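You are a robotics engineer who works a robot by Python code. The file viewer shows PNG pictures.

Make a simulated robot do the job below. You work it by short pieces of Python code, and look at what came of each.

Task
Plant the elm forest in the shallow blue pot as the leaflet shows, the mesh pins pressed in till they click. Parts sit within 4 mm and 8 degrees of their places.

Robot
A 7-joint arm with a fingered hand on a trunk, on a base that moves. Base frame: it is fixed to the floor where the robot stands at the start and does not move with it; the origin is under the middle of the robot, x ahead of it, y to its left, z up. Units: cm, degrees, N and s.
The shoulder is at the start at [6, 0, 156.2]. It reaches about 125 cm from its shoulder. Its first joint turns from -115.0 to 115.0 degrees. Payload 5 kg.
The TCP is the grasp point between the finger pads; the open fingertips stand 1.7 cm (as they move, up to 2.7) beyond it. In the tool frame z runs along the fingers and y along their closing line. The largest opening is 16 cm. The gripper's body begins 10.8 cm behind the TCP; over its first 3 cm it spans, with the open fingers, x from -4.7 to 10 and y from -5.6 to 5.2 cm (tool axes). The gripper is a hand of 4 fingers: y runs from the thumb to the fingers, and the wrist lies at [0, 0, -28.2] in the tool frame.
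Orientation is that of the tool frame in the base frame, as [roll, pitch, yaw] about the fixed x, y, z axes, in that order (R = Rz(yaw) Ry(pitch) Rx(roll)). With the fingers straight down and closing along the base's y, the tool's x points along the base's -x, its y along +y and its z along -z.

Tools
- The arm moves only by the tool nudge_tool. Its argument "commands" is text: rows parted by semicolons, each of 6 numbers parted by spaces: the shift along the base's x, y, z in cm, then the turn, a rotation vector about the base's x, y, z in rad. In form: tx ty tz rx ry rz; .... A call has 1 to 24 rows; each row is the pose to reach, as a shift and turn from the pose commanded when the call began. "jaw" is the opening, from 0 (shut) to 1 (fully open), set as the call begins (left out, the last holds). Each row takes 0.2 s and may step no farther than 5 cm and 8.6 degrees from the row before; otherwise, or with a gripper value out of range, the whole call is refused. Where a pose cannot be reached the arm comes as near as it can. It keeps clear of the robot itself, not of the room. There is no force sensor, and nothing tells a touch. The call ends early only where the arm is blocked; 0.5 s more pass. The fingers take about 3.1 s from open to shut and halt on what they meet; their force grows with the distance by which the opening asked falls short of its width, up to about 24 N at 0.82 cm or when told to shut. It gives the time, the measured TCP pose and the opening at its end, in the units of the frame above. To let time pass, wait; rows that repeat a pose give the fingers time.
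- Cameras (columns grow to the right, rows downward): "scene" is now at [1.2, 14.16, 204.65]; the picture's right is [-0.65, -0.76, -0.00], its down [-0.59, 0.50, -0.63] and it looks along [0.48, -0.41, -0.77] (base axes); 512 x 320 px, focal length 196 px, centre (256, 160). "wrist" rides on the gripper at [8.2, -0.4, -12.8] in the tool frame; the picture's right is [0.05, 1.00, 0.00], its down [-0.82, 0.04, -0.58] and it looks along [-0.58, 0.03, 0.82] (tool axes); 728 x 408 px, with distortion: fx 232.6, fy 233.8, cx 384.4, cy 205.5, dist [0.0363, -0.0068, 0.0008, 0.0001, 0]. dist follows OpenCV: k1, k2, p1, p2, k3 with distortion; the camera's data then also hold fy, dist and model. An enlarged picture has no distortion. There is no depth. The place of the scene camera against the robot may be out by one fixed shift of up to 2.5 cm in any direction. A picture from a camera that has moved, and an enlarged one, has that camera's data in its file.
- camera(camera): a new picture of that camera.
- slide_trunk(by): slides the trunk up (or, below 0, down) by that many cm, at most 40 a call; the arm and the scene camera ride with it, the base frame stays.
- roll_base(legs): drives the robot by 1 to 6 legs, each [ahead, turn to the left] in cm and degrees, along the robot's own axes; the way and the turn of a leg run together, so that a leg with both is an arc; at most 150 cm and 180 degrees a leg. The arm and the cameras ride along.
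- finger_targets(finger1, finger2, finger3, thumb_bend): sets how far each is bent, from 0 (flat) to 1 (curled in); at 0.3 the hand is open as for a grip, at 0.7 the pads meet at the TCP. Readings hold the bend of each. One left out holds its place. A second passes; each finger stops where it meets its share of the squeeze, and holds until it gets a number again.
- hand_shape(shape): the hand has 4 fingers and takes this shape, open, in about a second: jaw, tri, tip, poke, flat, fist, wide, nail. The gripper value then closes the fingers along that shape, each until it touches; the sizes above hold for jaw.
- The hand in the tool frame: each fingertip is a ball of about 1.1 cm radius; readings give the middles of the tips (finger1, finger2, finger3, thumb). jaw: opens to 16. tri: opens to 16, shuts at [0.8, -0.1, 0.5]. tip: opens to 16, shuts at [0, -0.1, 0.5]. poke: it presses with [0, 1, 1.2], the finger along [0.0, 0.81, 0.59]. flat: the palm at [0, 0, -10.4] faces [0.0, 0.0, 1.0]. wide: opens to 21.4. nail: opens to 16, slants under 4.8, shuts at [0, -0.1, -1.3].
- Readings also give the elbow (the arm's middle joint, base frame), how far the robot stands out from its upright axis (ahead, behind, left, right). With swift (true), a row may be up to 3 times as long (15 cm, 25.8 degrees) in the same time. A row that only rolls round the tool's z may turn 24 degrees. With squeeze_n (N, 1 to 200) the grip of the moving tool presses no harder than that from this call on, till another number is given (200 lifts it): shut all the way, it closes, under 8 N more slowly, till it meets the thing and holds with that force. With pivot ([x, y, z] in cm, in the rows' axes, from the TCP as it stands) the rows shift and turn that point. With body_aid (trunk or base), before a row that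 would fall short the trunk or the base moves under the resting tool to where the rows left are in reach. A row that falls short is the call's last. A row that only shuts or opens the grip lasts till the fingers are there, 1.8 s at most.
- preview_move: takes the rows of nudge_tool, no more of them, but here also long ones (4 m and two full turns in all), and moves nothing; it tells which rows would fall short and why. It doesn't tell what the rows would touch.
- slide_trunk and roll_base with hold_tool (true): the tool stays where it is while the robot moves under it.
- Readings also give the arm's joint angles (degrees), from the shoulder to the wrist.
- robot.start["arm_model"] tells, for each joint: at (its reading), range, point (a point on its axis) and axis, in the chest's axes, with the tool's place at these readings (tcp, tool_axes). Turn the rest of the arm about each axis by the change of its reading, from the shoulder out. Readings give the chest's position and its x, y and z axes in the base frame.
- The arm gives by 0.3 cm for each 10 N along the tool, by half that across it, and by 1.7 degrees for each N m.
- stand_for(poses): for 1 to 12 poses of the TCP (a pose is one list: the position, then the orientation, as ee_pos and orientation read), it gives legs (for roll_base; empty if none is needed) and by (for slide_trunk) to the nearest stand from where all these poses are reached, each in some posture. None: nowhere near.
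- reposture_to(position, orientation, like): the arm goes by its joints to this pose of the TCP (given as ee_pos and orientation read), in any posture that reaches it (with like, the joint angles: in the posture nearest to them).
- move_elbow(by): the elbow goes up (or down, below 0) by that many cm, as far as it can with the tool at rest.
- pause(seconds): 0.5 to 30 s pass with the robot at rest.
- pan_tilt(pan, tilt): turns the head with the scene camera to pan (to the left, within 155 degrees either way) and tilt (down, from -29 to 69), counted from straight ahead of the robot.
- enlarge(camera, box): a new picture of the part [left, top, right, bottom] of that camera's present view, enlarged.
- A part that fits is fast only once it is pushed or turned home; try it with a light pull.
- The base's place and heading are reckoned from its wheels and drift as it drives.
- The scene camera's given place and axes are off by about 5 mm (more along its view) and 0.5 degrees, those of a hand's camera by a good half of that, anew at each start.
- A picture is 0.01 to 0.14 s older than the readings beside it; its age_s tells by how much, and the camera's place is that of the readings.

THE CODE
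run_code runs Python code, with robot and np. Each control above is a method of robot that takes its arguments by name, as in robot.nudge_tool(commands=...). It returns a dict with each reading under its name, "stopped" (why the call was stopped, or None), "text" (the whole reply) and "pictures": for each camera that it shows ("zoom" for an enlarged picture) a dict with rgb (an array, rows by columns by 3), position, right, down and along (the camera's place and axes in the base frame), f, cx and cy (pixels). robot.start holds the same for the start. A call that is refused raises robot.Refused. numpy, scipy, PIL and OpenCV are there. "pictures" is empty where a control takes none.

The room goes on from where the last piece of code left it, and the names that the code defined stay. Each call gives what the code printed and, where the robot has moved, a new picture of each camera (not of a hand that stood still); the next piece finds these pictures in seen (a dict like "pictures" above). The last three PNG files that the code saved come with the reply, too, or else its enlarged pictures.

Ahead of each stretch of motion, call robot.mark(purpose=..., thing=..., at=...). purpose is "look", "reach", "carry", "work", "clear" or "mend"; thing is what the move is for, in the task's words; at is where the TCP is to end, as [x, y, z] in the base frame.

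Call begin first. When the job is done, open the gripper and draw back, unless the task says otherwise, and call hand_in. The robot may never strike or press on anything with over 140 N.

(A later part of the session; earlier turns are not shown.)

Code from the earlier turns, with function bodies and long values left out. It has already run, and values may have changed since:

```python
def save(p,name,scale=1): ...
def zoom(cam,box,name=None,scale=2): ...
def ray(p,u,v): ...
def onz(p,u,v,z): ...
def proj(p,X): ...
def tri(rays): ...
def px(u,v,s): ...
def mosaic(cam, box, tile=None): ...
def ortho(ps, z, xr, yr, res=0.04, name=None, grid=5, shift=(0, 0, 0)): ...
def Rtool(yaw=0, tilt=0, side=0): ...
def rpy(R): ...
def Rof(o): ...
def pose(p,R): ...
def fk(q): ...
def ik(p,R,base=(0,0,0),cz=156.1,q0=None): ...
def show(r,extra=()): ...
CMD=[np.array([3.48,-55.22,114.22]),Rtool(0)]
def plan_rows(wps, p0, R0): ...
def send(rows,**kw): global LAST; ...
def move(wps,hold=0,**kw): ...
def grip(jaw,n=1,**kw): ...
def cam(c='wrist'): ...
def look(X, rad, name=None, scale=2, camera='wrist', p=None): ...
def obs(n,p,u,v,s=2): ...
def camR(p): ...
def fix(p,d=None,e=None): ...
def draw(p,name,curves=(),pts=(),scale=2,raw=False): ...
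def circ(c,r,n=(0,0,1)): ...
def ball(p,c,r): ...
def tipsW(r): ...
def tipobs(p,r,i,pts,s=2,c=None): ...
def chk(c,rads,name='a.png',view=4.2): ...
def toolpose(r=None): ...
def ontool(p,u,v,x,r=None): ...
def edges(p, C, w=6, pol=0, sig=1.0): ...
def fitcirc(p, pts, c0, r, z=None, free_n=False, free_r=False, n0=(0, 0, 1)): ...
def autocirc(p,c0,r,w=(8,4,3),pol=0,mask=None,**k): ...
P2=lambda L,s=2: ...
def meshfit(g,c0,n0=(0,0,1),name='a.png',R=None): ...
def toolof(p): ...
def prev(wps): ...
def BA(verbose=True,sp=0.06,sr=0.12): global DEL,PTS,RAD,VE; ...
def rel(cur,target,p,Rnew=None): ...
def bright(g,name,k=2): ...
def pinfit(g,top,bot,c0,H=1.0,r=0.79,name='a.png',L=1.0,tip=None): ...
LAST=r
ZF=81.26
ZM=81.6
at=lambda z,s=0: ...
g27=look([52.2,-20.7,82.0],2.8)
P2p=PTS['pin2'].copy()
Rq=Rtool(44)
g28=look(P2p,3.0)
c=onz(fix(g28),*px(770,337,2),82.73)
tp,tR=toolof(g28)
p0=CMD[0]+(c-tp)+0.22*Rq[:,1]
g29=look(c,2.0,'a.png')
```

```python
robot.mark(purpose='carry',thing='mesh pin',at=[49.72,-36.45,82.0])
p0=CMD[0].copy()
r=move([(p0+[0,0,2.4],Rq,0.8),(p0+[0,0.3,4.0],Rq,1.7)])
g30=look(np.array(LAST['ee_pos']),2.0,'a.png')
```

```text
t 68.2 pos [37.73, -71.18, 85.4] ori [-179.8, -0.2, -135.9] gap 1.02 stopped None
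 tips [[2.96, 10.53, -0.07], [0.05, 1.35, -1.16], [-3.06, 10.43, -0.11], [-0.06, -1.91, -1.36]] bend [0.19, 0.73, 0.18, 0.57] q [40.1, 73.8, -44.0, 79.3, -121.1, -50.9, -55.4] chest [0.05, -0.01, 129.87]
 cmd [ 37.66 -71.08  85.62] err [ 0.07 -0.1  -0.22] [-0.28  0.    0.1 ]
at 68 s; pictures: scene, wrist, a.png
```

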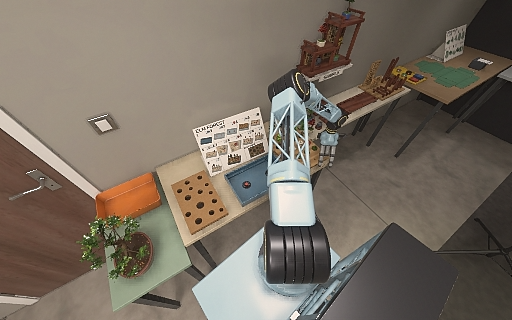

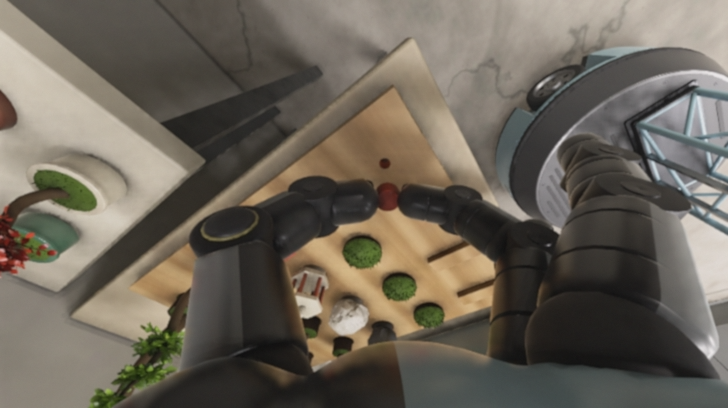

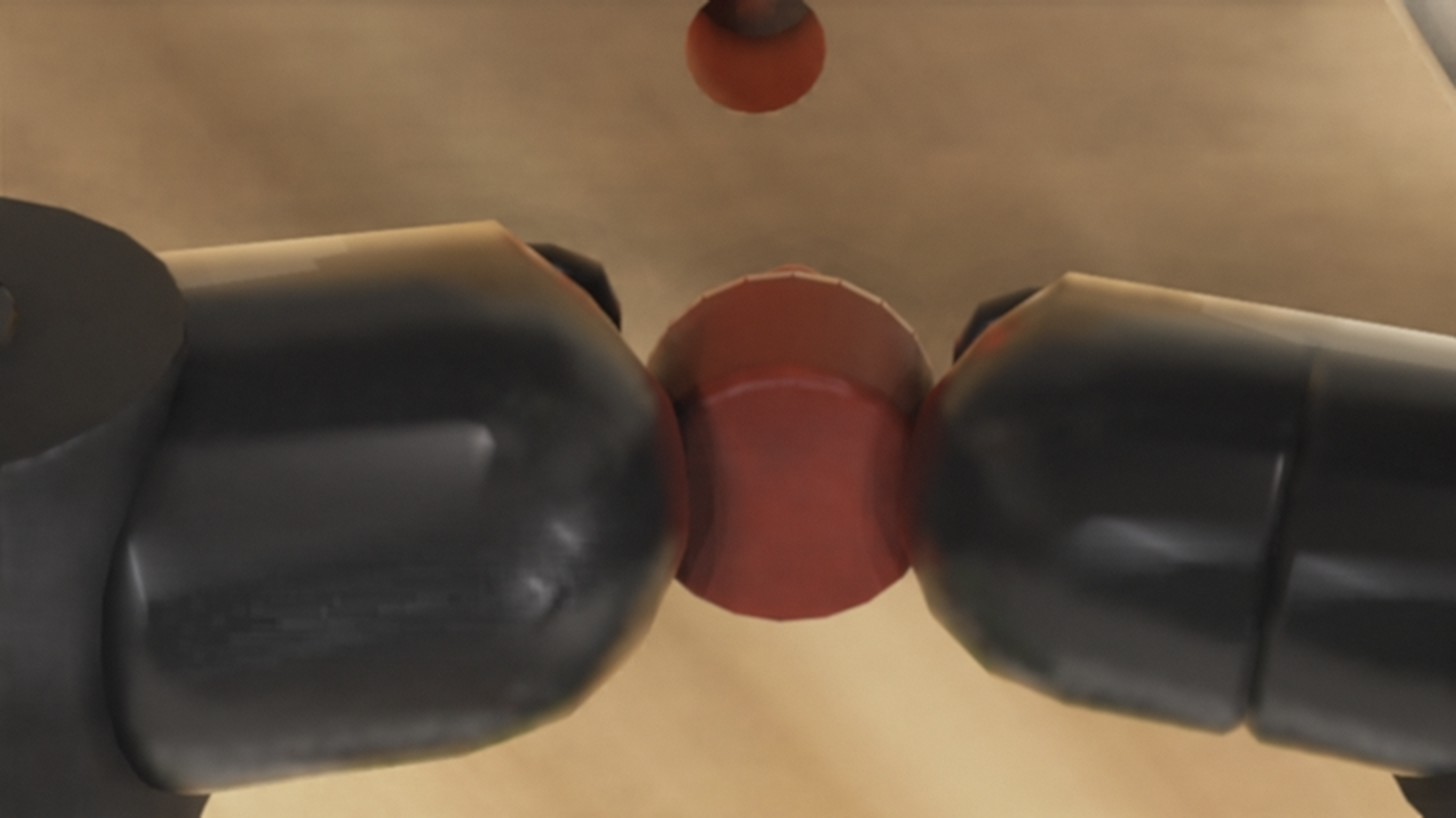

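```python
RR=Rtool(5,0,2.5);hR=PTS['meshR'].copy()
r=move([([39,-66,88.5],Rtool(40),3.0,1),([46,-44,88.8],Rtool(14),4.0,1),([hR[0],hR[1],85.2],RR,2.2)],hold=1)
g31=look(np.array(LAST['ee_pos'])+[0,0,-1.8],2.8,'a.png')
```

```text
t 71.3 pos [49.67, -36.24, 85.21] ori [177.5, -0.1, -175.0] gap 1.01 stopped None
 tips [[2.96, 10.53, -0.07], [0.05, 1.35, -1.16], [-3.06, 10.43, -0.11], [-0.06, -1.91, -1.36]] bend [0.19, 0.73, 0.18, 0.58] q [7.3, 63.6, -40.7, 113.4, -104.7, -39.3, -15.7] chest [0.03, 0.06, 130.3]
 cmd [ 49.74 -36.28  85.2 ] err [-0.07  0.04  0.01] [-0.01  0.1   0.  ]
at 71 s; pictures: scene, wrist, a.png
```

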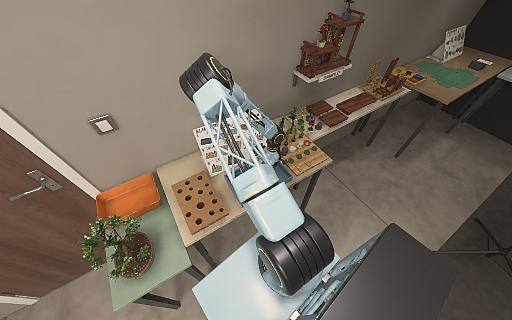

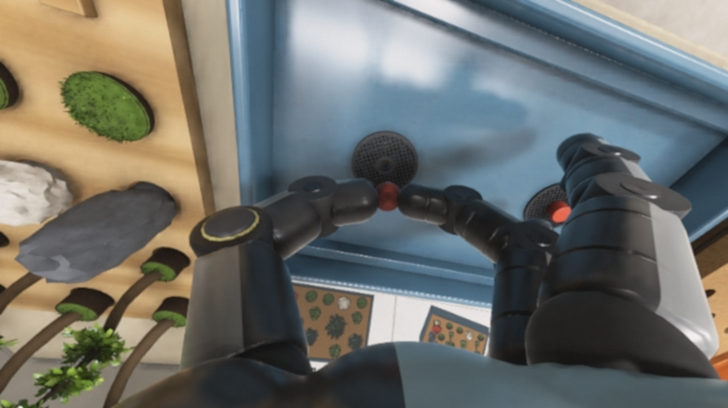

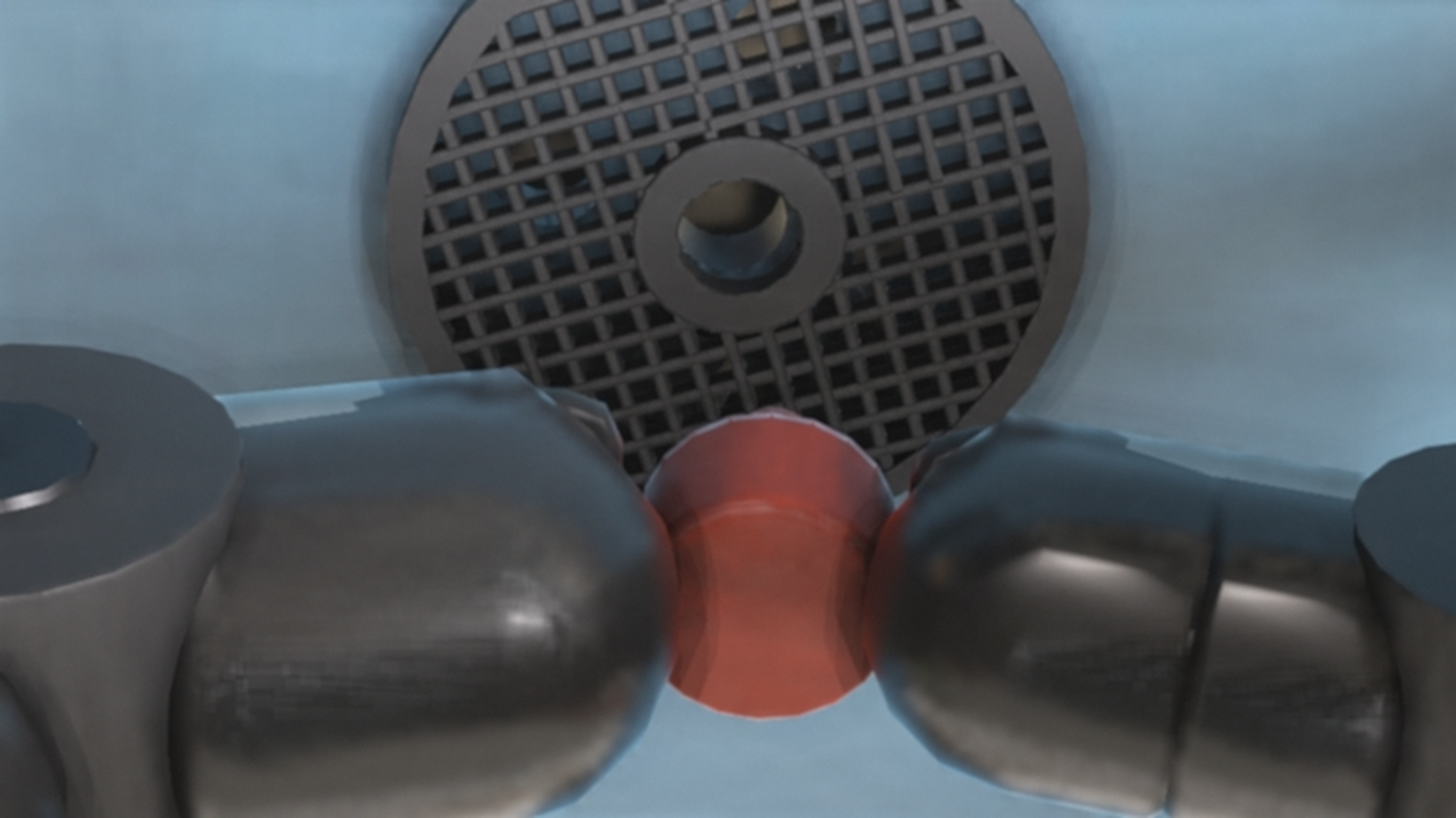

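```python
tp,tR=toolof(g31)
c,n=pinfit(g31,[(770,499),(720,510),(682,535),(820,510),(860,540),(670,682),(715,710),(767,718),(825,707),(872,675)],[(770,415),(722,422),(675,450),(645,492),(815,424),(862,453),(892,497)],tp+tR@[-0.1,-0.2,-1.05],H=0.95,name='b.png',L=0.95)
hm=onz(fix(g31),*px(741,235,2),ZM);hp=onz(fix(g31),*px(733,215,2),ZF);print(hm,hp)
TIP=tR.T@(c-1.9*n-tp);print('tip tool',TIP)
o,d=ray(fix(g31),*px(770,408,2));ot,dt=tR.T@(o-tp),tR.T@d
for z in (0.7,0.85,1.0): print('tip near edge',(ot+dt*(z-ot[2])/dt[2]).round(2))
```

```text
top [ 49.912 -36.406  86.123] n [ 0.005 -0.046  0.999] tool c [-0.23 -0.19 -1.  ] tool n [-0.002 -0.001 -1.   ] res 0.03
[ 49.66431245 -36.40548803  81.6       ] [ 49.67151691 -36.45006327  81.26      ]
tip tool [-0.22174297 -0.18347716  0.90184956]
tip near edge [ 0.19 -0.18  0.7 ]
tip near edge [ 0.11 -0.18  0.85]
tip near edge [ 0.02 -0.17  1.  ]
at 71 s; pictures: b.png
```

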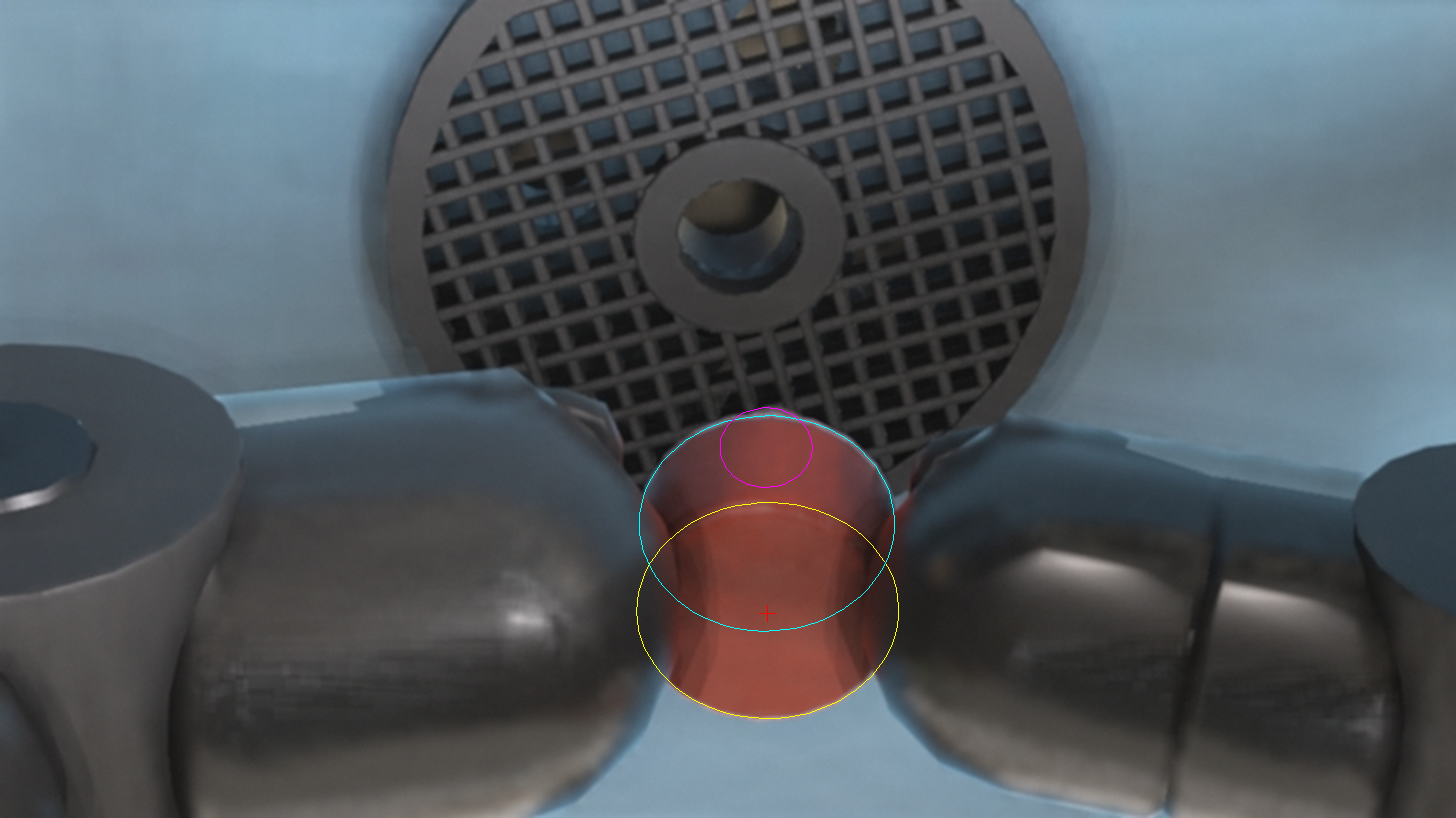

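```python
TIP=np.array([-0.18,-0.18,0.85])
pn,Rn=rel(tp+tR@TIP,[49.67,-36.43,ZM+0.25],g31)
r=move([(pn+[0,0,0.8],Rn,1.6),(pn,Rn,0.4)])
g32=look(np.array(LAST['ee_pos'])+[0,0,-1],2.8);tp,tR=toolof(g32)
t=tp+tR@TIP;print('tip',t)
h0=np.array([49.665,-36.405,ZM])
draw(g32,'a.png',[circ(h0,0.46),circ(h0,0.777),circ(h0,2.6),circ(t,0.25)])
```

```text
t 72.4 pos [49.52, -36.37, 82.7] ori [177.5, -0.1, -175.1] gap 1.01 stopped None
 tips [[2.96, 10.53, -0.07], [0.05, 1.35, -1.16], [-3.06, 10.43, -0.11], [-0.06, -1.91, -1.36]] bend [0.19, 0.73, 0.18, 0.58] q [8.7, 65.8, -39.1, 112.2, -102.5, -38.3, -17.4] chest [0.02, 0.04, 130.3]
 cmd [ 49.55 -36.39  82.77] err [-0.03  0.02 -0.07] [-0.01  0.1  -0.1 ]
tip [ 49.71699764 -36.44803737  81.85500326]
at 72 s; pictures: scene, wrist, a.png
```

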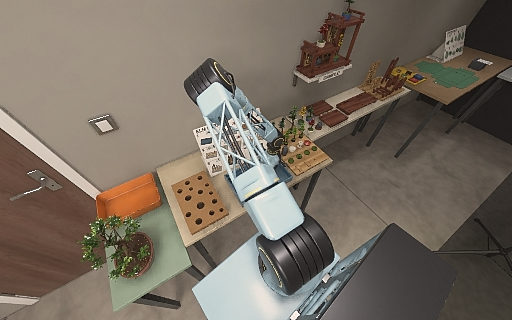

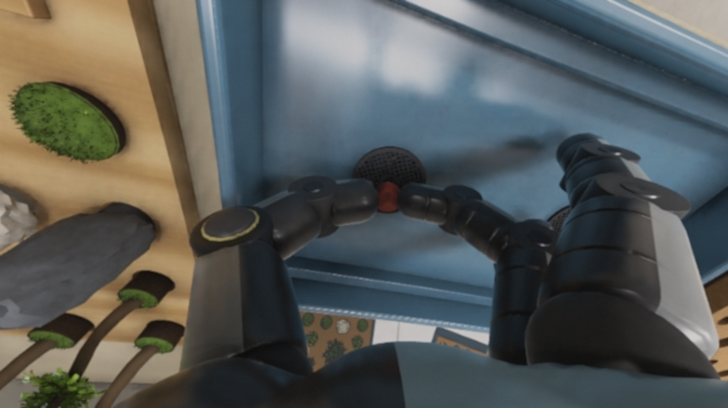

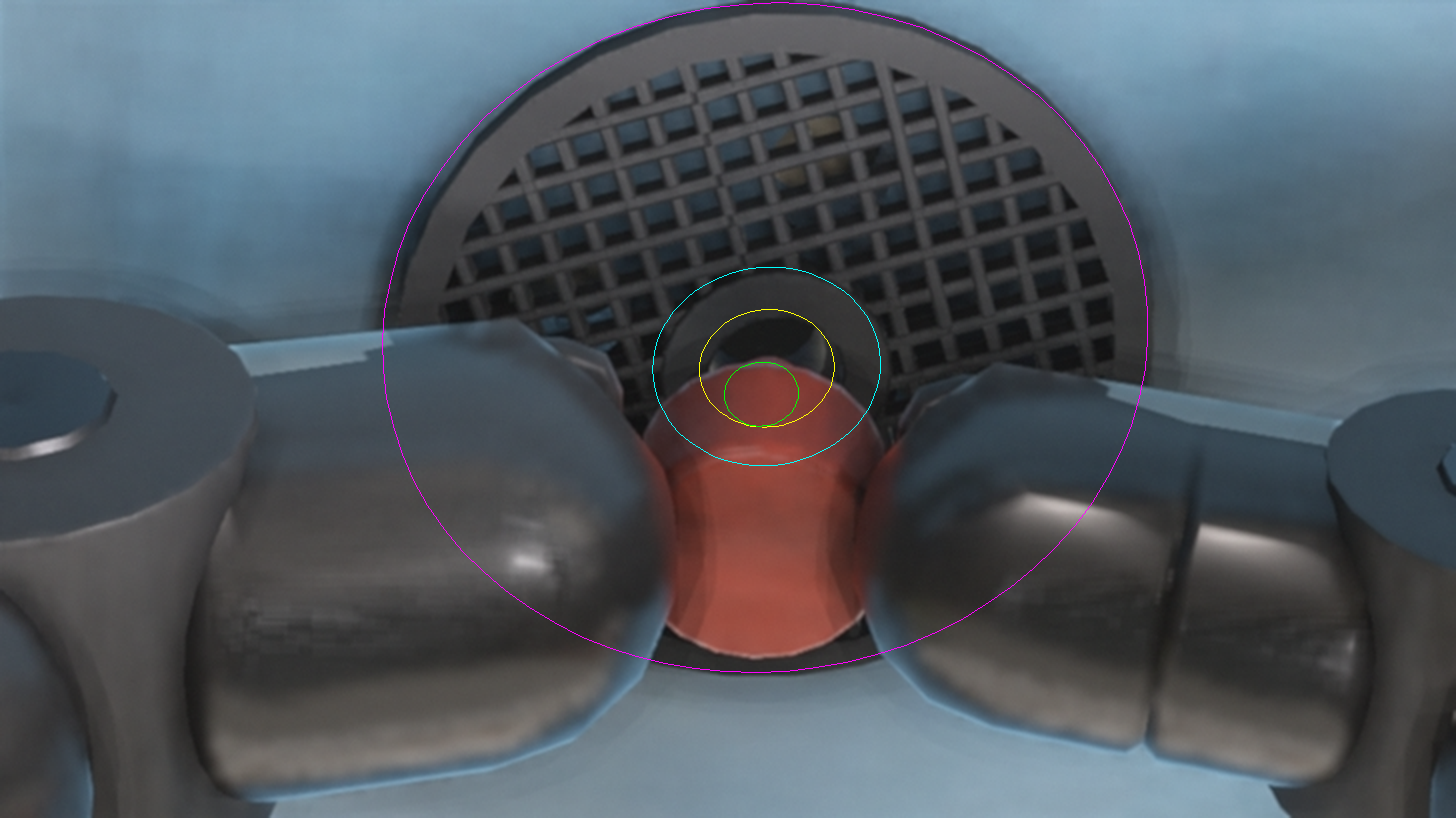

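```python
robot.mark(purpose='work',thing='mesh pin',at=[49.55,-36.33,81.9])
p0=CMD[0]+[0.01,0.06,0];Rn=CMD[1]
r=send([(p0+[0,0,-d],Rn) for d in (0.3,0.6,0.85,1.0)])
g33=look(np.array(LAST['ee_pos']),2.8,'a.png');print(toolof(g33)[0])
```

```text
t 73.7 pos [49.4, -36.4, 81.9] ori [177.5, 0.0, -175.0] gap 1.12 stopped None
 tips [[2.96, 10.53, -0.07], [0.05, 1.35, -1.16], [-3.06, 10.43, -0.11], [0.03, -1.9, -1.52]] bend [0.19, 0.73, 0.18, 0.57] q [9.0, 66.5, -38.5, 111.8, -101.7, -37.8, -17.9] chest [-0.01, 0.05, 130.31]
 cmd [ 49.56 -36.33  81.77] err [-0.16 -0.07  0.13] [ 0.  0. -0.]
[ 49.61017275 -36.23545337  81.84694586]
at 74 s; pictures: scene, wrist, a.png
```

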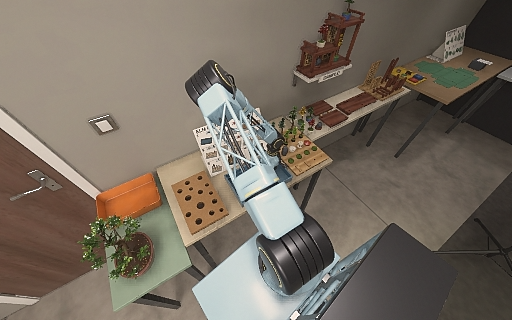

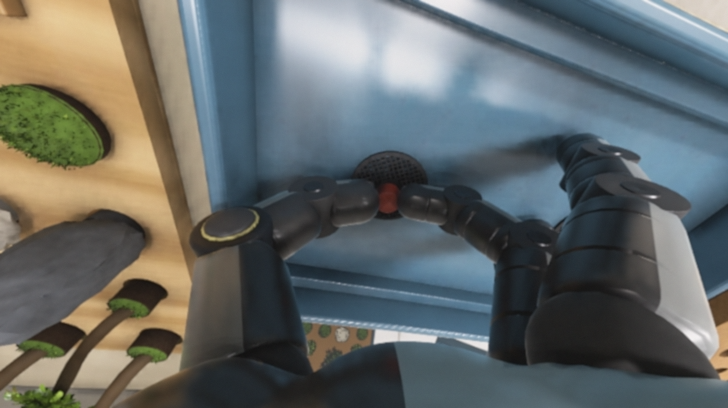

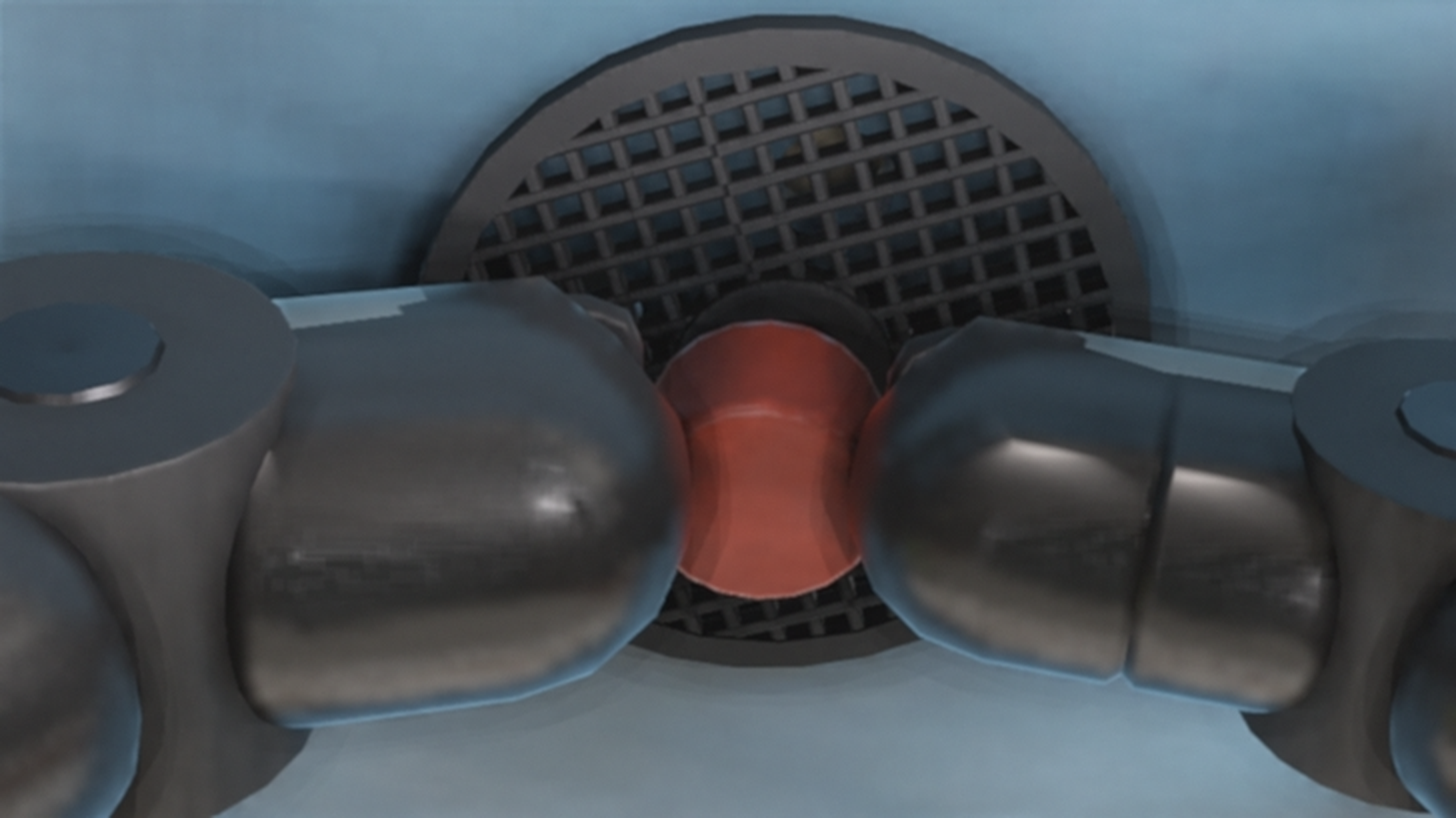

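```python
p0=CMD[0]+[0,0,0.15];Rn=CMD[1]
r=send([(p0,Rn),(p0+[0,0,0.2],Rn),(p0+[0,0,1.0],Rn),(p0+[0,0,1.7],Rn)],jaw=2.4/16,squeeze_n=200)
g34=look([49.7,-36.4,82.6],1.5,'a.png')
```

```text
t 75.0 pos [49.65, -36.36, 83.62] ori [177.5, -0.1, -175.0] gap 2.37 stopped None
 tips [[2.97, 12.3, -1.31], [-0.03, 2.19, -1.23], [-3.1, 12.21, -1.28], [0.01, -2.41, -1.58]] bend [0.03, 0.7, 0.04, 0.54] q [8.2, 65.0, -39.6, 112.6, -103.2, -38.6, -16.9] chest [0.02, 0.04, 130.3]
 cmd [ 49.56 -36.33  83.62] err [ 0.09 -0.03 -0.  ] [-0.01  0.1  -0.  ]
at 75 s; pictures: scene, wrist, a.png
```

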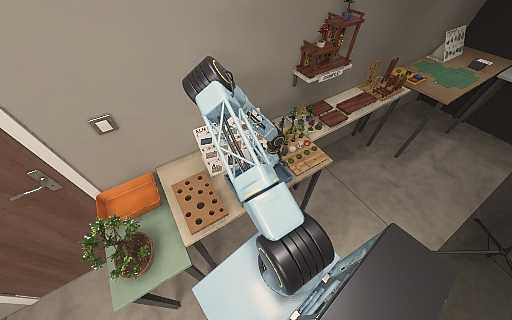

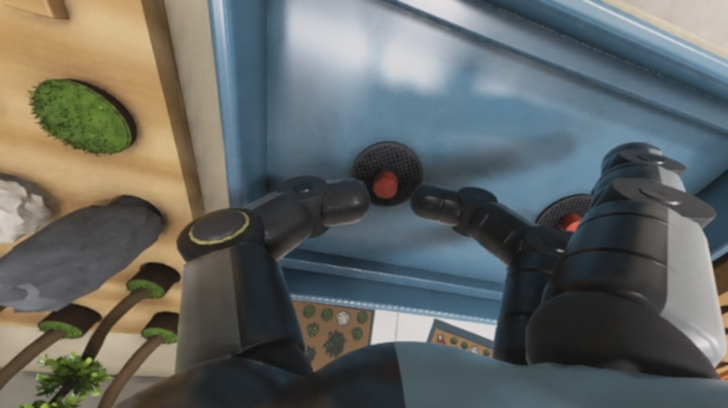

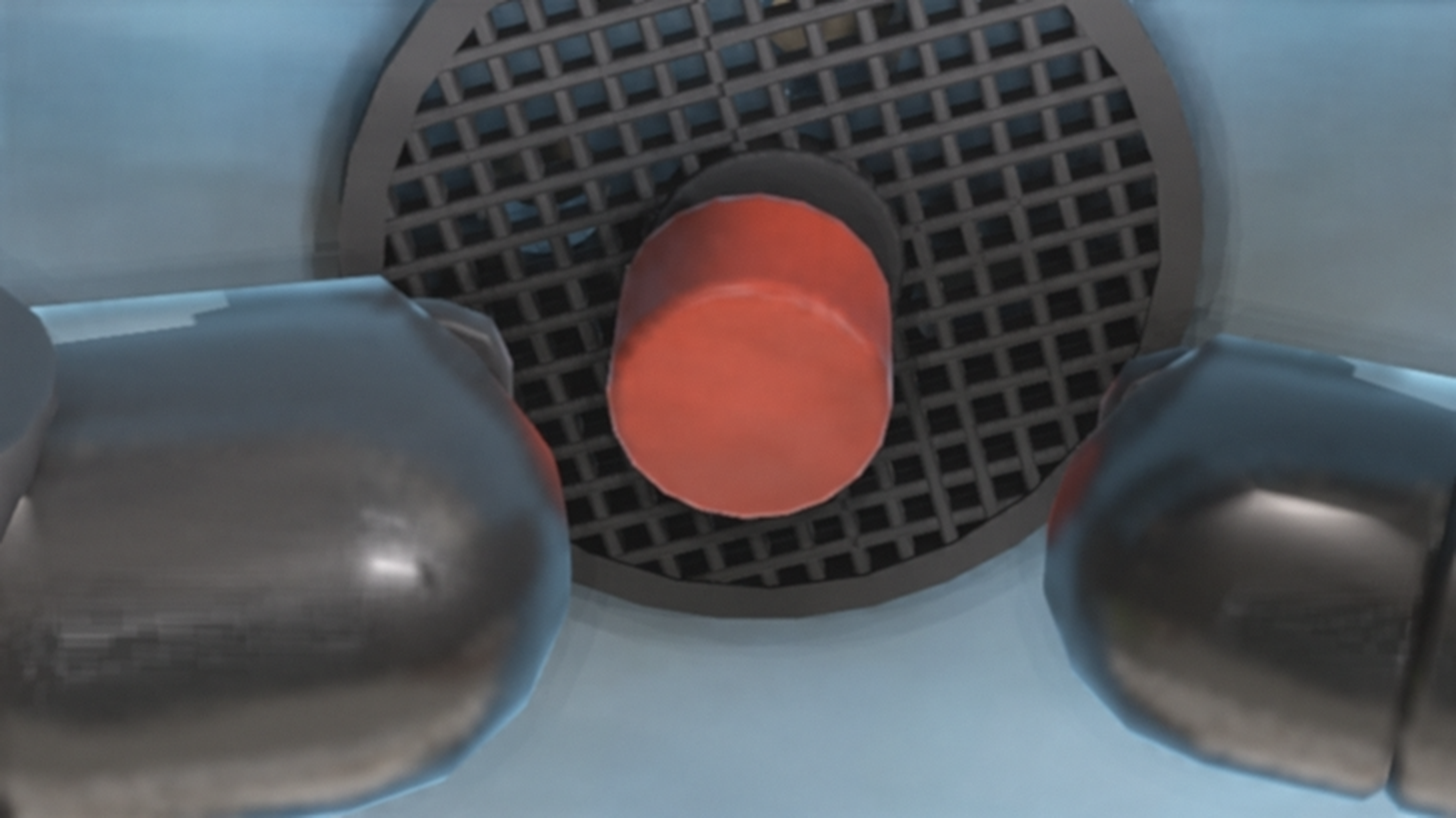

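```python
ty=CMD[1][:,1].copy();ty[2]=0
p0=CMD[0]-0.12*ty+[0.08,0,0];Rn=CMD[1]
at=lambda z,s=0:(np.array([p0[0],p0[1],z])+s*ty,Rn)
r=send([at(83.6),at(83.55),at(83.45),at(83.2),at(82.8),at(82.4),at(82.0),at(81.65),at(81.4),at(81.4)],jaw=0.35/16)
g35=look(np.array(LAST['ee_pos']),2.8,'a.png');print(toolof(g35)[0])
```

```text
t 77.5 pos [49.35, -36.58, 82.12] ori [177.5, 0.1, -175.1] gap 0.47 stopped None
 tips [[3.0, 12.45, -1.5], [0.02, 1.2, -1.32], [-2.99, 12.41, -1.45], [0.04, -1.21, -1.62]] bend [0.01, 0.74, 0.01, 0.87] q [9.1, 66.5, -38.6, 111.7, -101.7, -37.9, -17.8] chest [-0.12, 0.11, 130.21]
 cmd [ 49.65 -36.45  81.4 ] err [-0.3  -0.13  0.72] [ 0.01 -0.1  -0.1 ]
[ 49.52534384 -36.43396147  82.01134289]
at 78 s; pictures: scene, wrist, a.png
```

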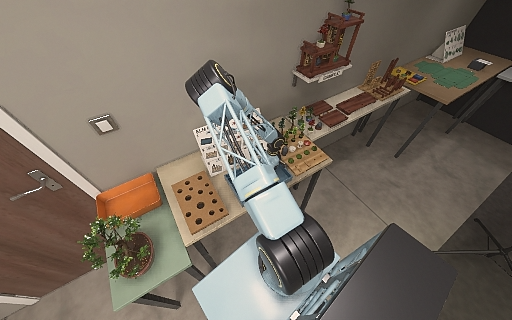

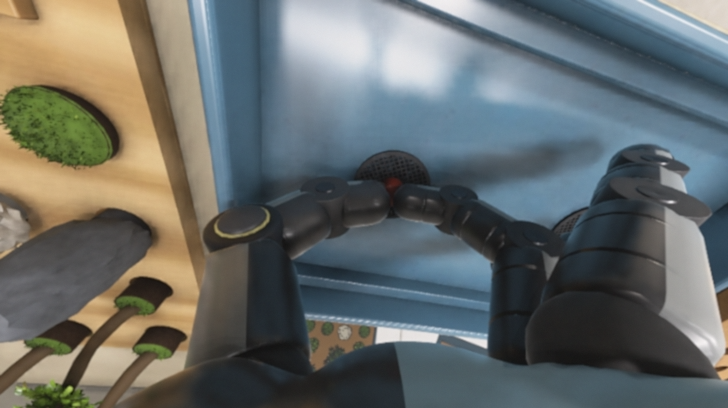

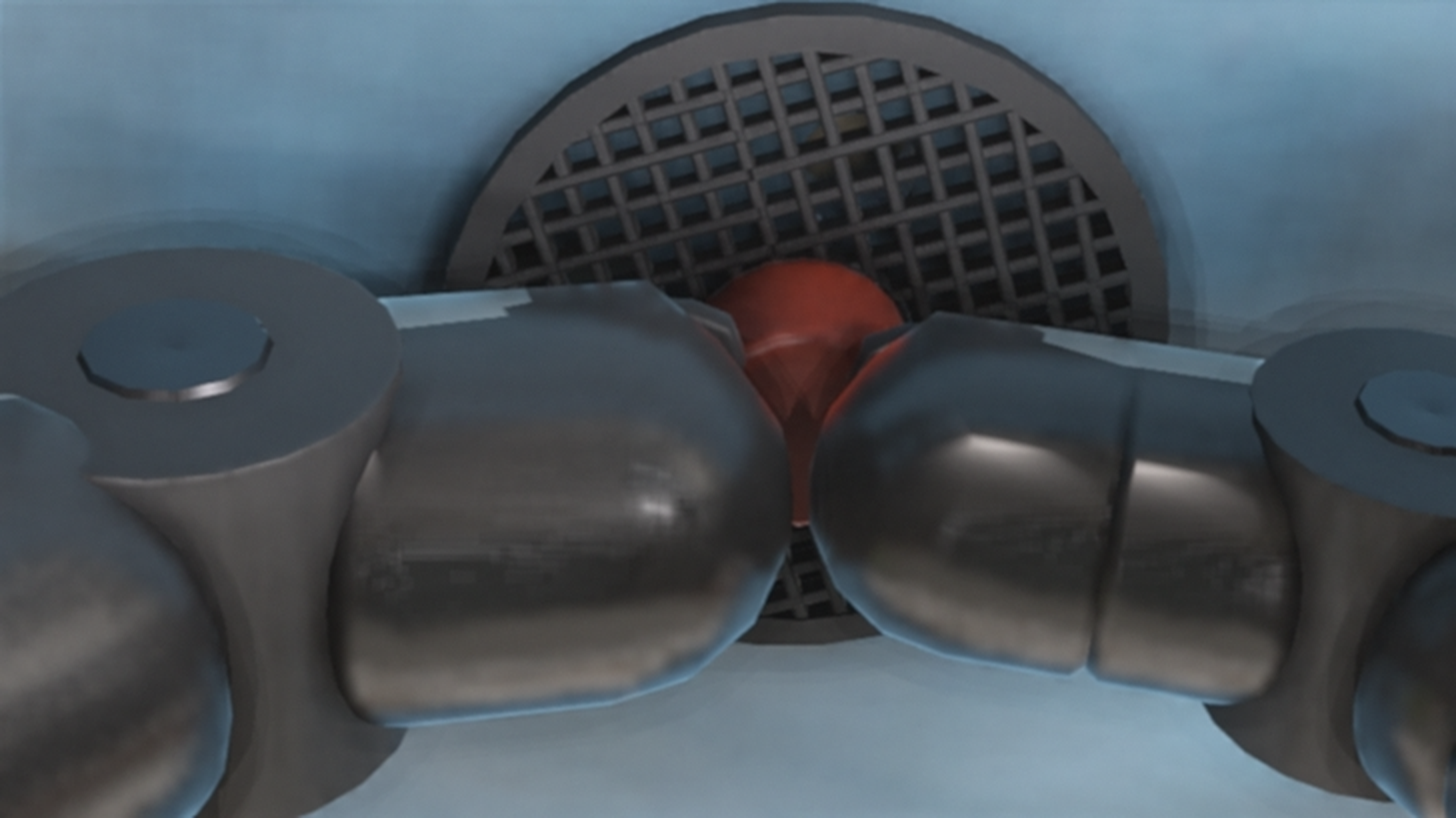

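```python
r=send([at(82.0),at(82.8)])
r=send([at(82.85),at(82.85,0.05),at(82.3,0.12),at(81.75,0.15)],jaw=2.6/16)
r=grip(0.9/16,squeeze_n=3)
g36=look([49.7,-36.4,82.0],2.8,'b.png');print(toolof(g36)[0])
r=send([at(81.95,0.15),at(82.15,0.15),at(82.35,0.15)])
g37=look([49.7,-36.4,82.0],2.8,'a.png');print(toolof(g37)[0])
```

```text
t 78.6 pos [49.79, -36.52, 82.76] ori [177.5, -0.1, -175.0] gap 0.26 stopped None
 tips [[3.0, 12.45, -1.5], [0.03, 1.62, -0.74], [-2.99, 12.41, -1.45], [-0.1, -1.79, -0.99]] bend [0.01, 0.72, 0.01, 0.6] q [8.5, 65.8, -39.2, 112.0, -102.6, -38.4, -17.1] chest [0.05, 0.03, 130.27]
 cmd [ 49.65 -36.45  82.8 ] err [ 0.14 -0.07 -0.04] [-0.01  0.1  -0.  ]
t 80.4 pos [49.58, -36.24, 81.64] ori [177.4, 0.0, -175.0] gap 2.49 stopped None
 tips [[3.0, 12.45, -1.5], [0.06, 2.36, -1.12], [-2.99, 12.41, -1.45], [0.0, -2.63, -1.44]] bend [0.01, 0.69, 0.01, 0.54] q [9.0, 66.7, -38.4, 111.6, -101.7, -37.8, -17.7] chest [0.07, 0.0, 130.29]
 cmd [ 49.64 -36.3   81.75] err [-0.06  0.06 -0.11] [ 0.1   0.01 -0.  ]
t 81.7 pos [49.6, -36.39, 81.79] ori [177.4, 0.0, -175.0] gap 1.15 stopped None
 tips [[3.0, 11.76, -0.91], [0.01, 1.53, -1.21], [-3.0, 11.9, -0.91], [-0.03, -1.79, -1.53]] bend [0.08, 0.73, 0.07, 0.58] q [8.9, 66.7, -38.4, 111.6, -101.6, -37.8, -17.8] chest [0.06, 0.02, 130.29]
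 cmd [ 49.64 -36.3   81.75] err [-0.04 -0.09  0.04] [ 0.1   0.01 -0.  ]
[ 49.69075124 -36.28921859  81.73426722]
t 82.8 pos [49.59, -36.27, 82.36] ori [177.4, 0.0, -175.0] gap 0.84 stopped None
 tips [[3.09, 12.15, -1.22], [0.0, 1.37, -1.27], [-3.0, 12.12, -1.19], [0.0, -1.87, -1.34]] bend [0.04, 0.73, 0.04, 0.58] q [8.6, 66.0, -38.8, 112.1, -102.1, -38.1, -17.5] chest [0.06, 0.01, 130.29]
 cmd [ 49.64 -36.3   82.35] err [-0.05  0.03  0.01] [ 0.1   0.01 -0.  ]
[ 49.56207607 -36.32814054  82.39525225]
at 83 s; pictures: scene, wrist, b.png, a.png
```

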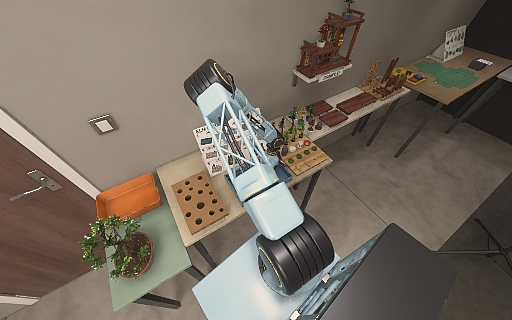

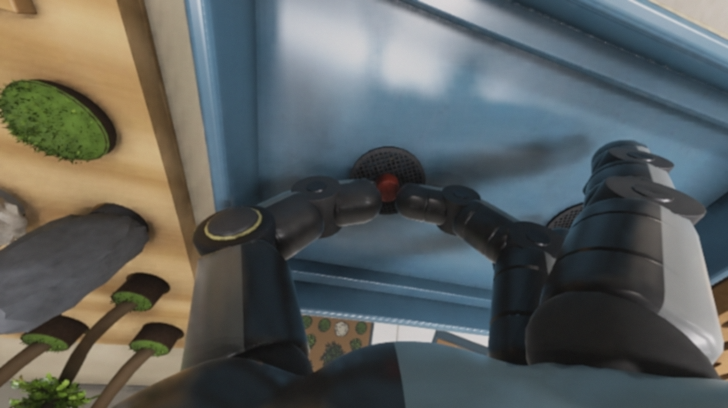

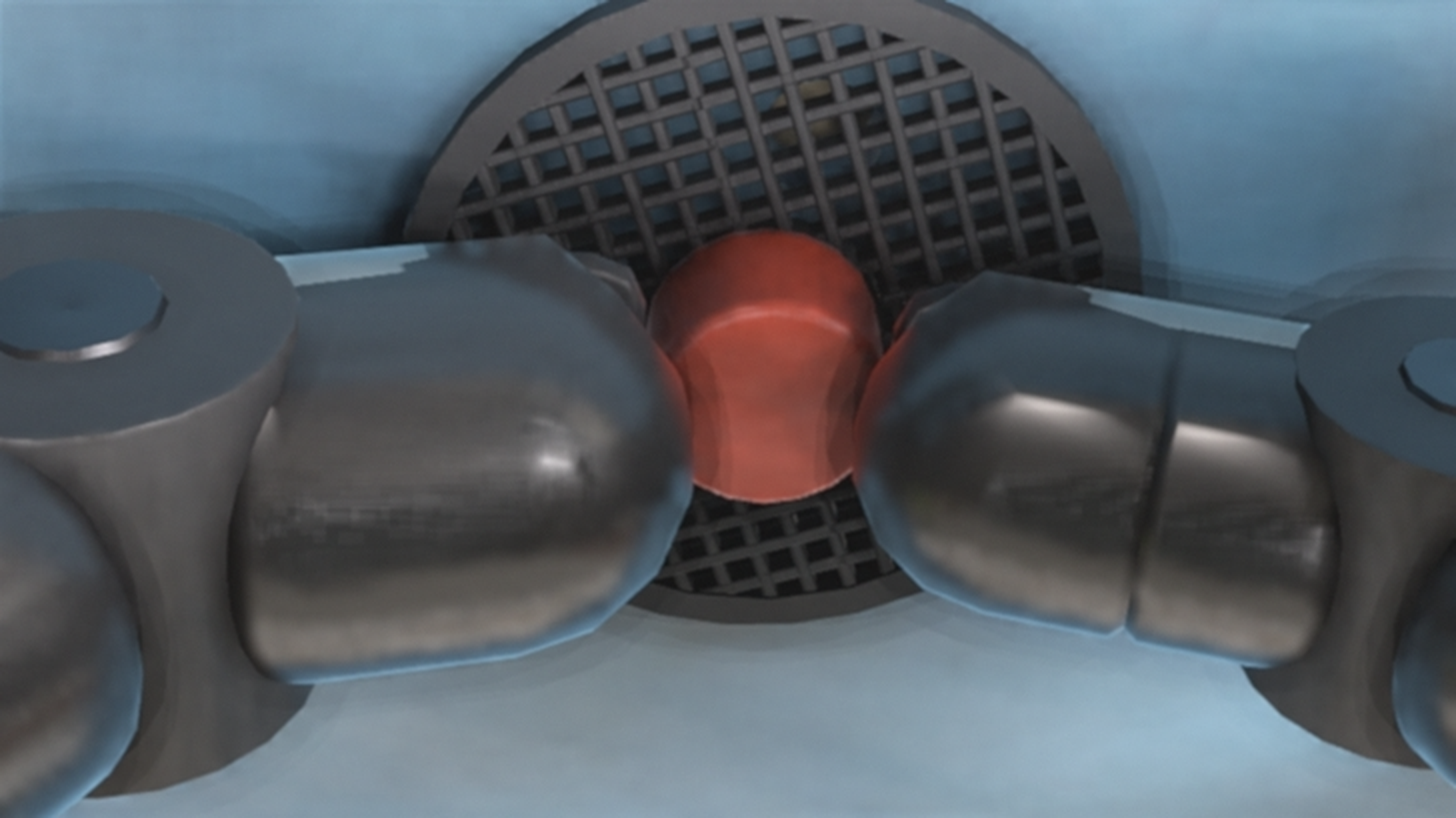

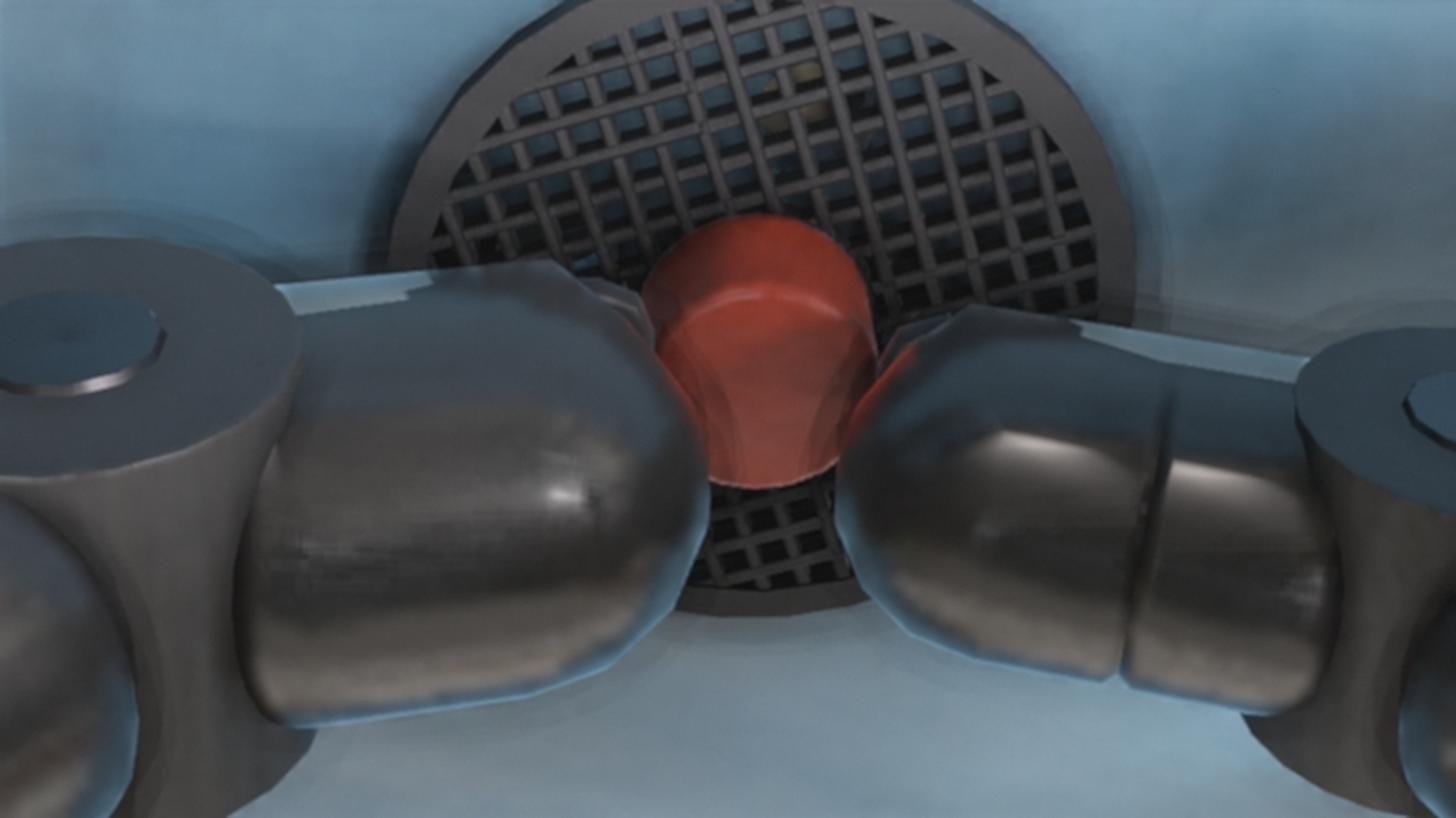

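```python
robot.mark(purpose='reach',thing='soil plate',at=[60.5,4.0,83.0])
r=move([([49.6,-36.3,84.0],None,1.6),([50,-33,90],Rtool(15),3.5,1),([52,-20,99],Rtool(60),4.5)],jaw=0.8,squeeze_n=200)
r=robot.hand_shape(shape='tip');LAST=r;show(r)
V5=mosaic('wrist',[60,0,728,340])
ortho([fix(p) for p in V5],84.5,(30,85),(-55,25),0.05,'a.png')
```

```text
t 85.1 pos [52.0, -19.9, 99.02] ori [-179.7, 0.0, -119.8] gap 12.55 stopped None
 tips [[2.98, 12.51, -1.47], [0.03, 7.37, 0.58], [-3.0, 12.51, -1.44], [-0.04, -7.73, 0.38]] bend [0.01, 0.38, 0.01, 0.39] q [-12.2, 42.5, -42.2, 127.8, -120.9, -31.9, -46.5] chest [0.06, -0.01, 130.28]
 cmd [ 52. -20.  99.] err [0.   0.1  0.02] [-0.15 -0.26  0.2 ]
t 86.0 pos [52.0, -19.86, 99.04] ori [-179.8, 0.1, -120.0] gap 15.85 stopped None
 tips [[2.98, 12.51, -1.47], [-0.03, 8.98, 0.62], [-3.0, 12.51, -1.44], [-0.06, -9.14, 0.49]] bend [0.01, 0.3, 0.01, 0.31] q [-12.2, 42.5, -42.3, 127.8, -120.9, -32.1, -46.3] chest [0.06, 0.02, 130.29]
at 86 s; pictures: scene, wrist, a.png
```

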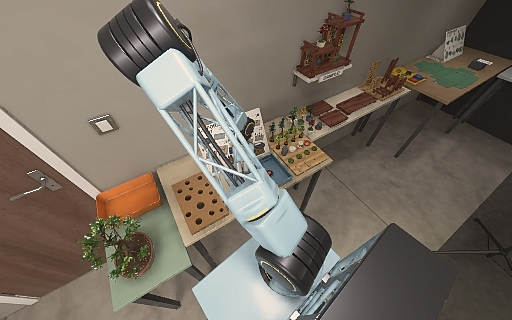

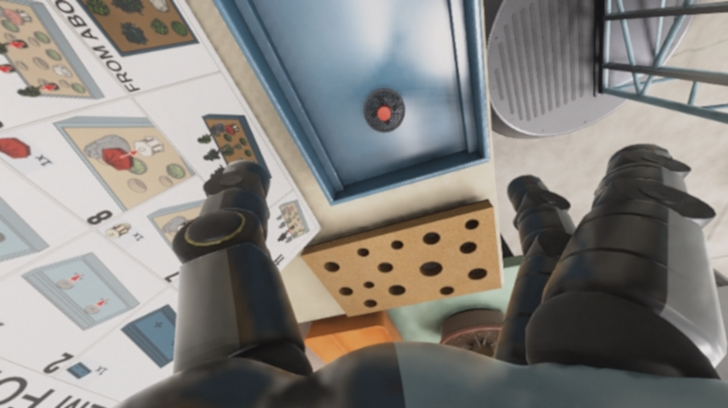

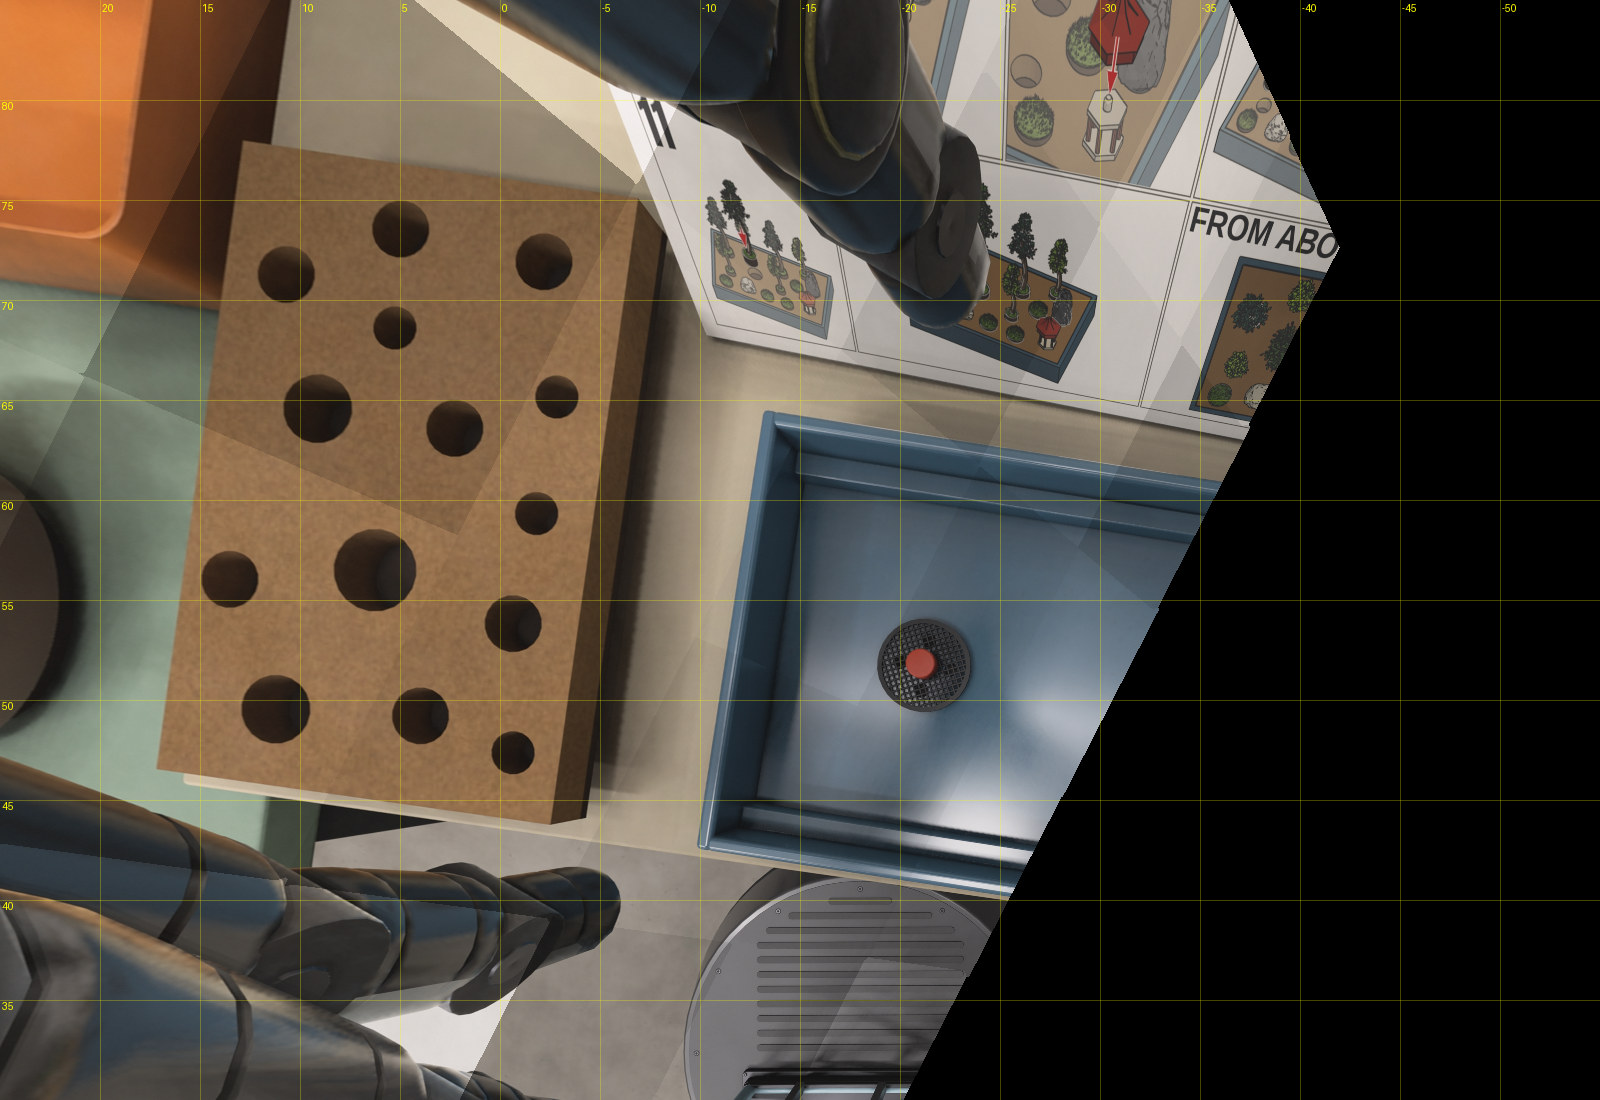

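```python
v5a=zoom('wrist',[290,190,512,322],'a.png')
v5b=zoom('wrist',[305,135,500,215],'b.png')
v5c=zoom('wrist',[0,0,340,290],'c.png')
```

```text
at 86 s; pictures: a.png, b.png, c.png
```

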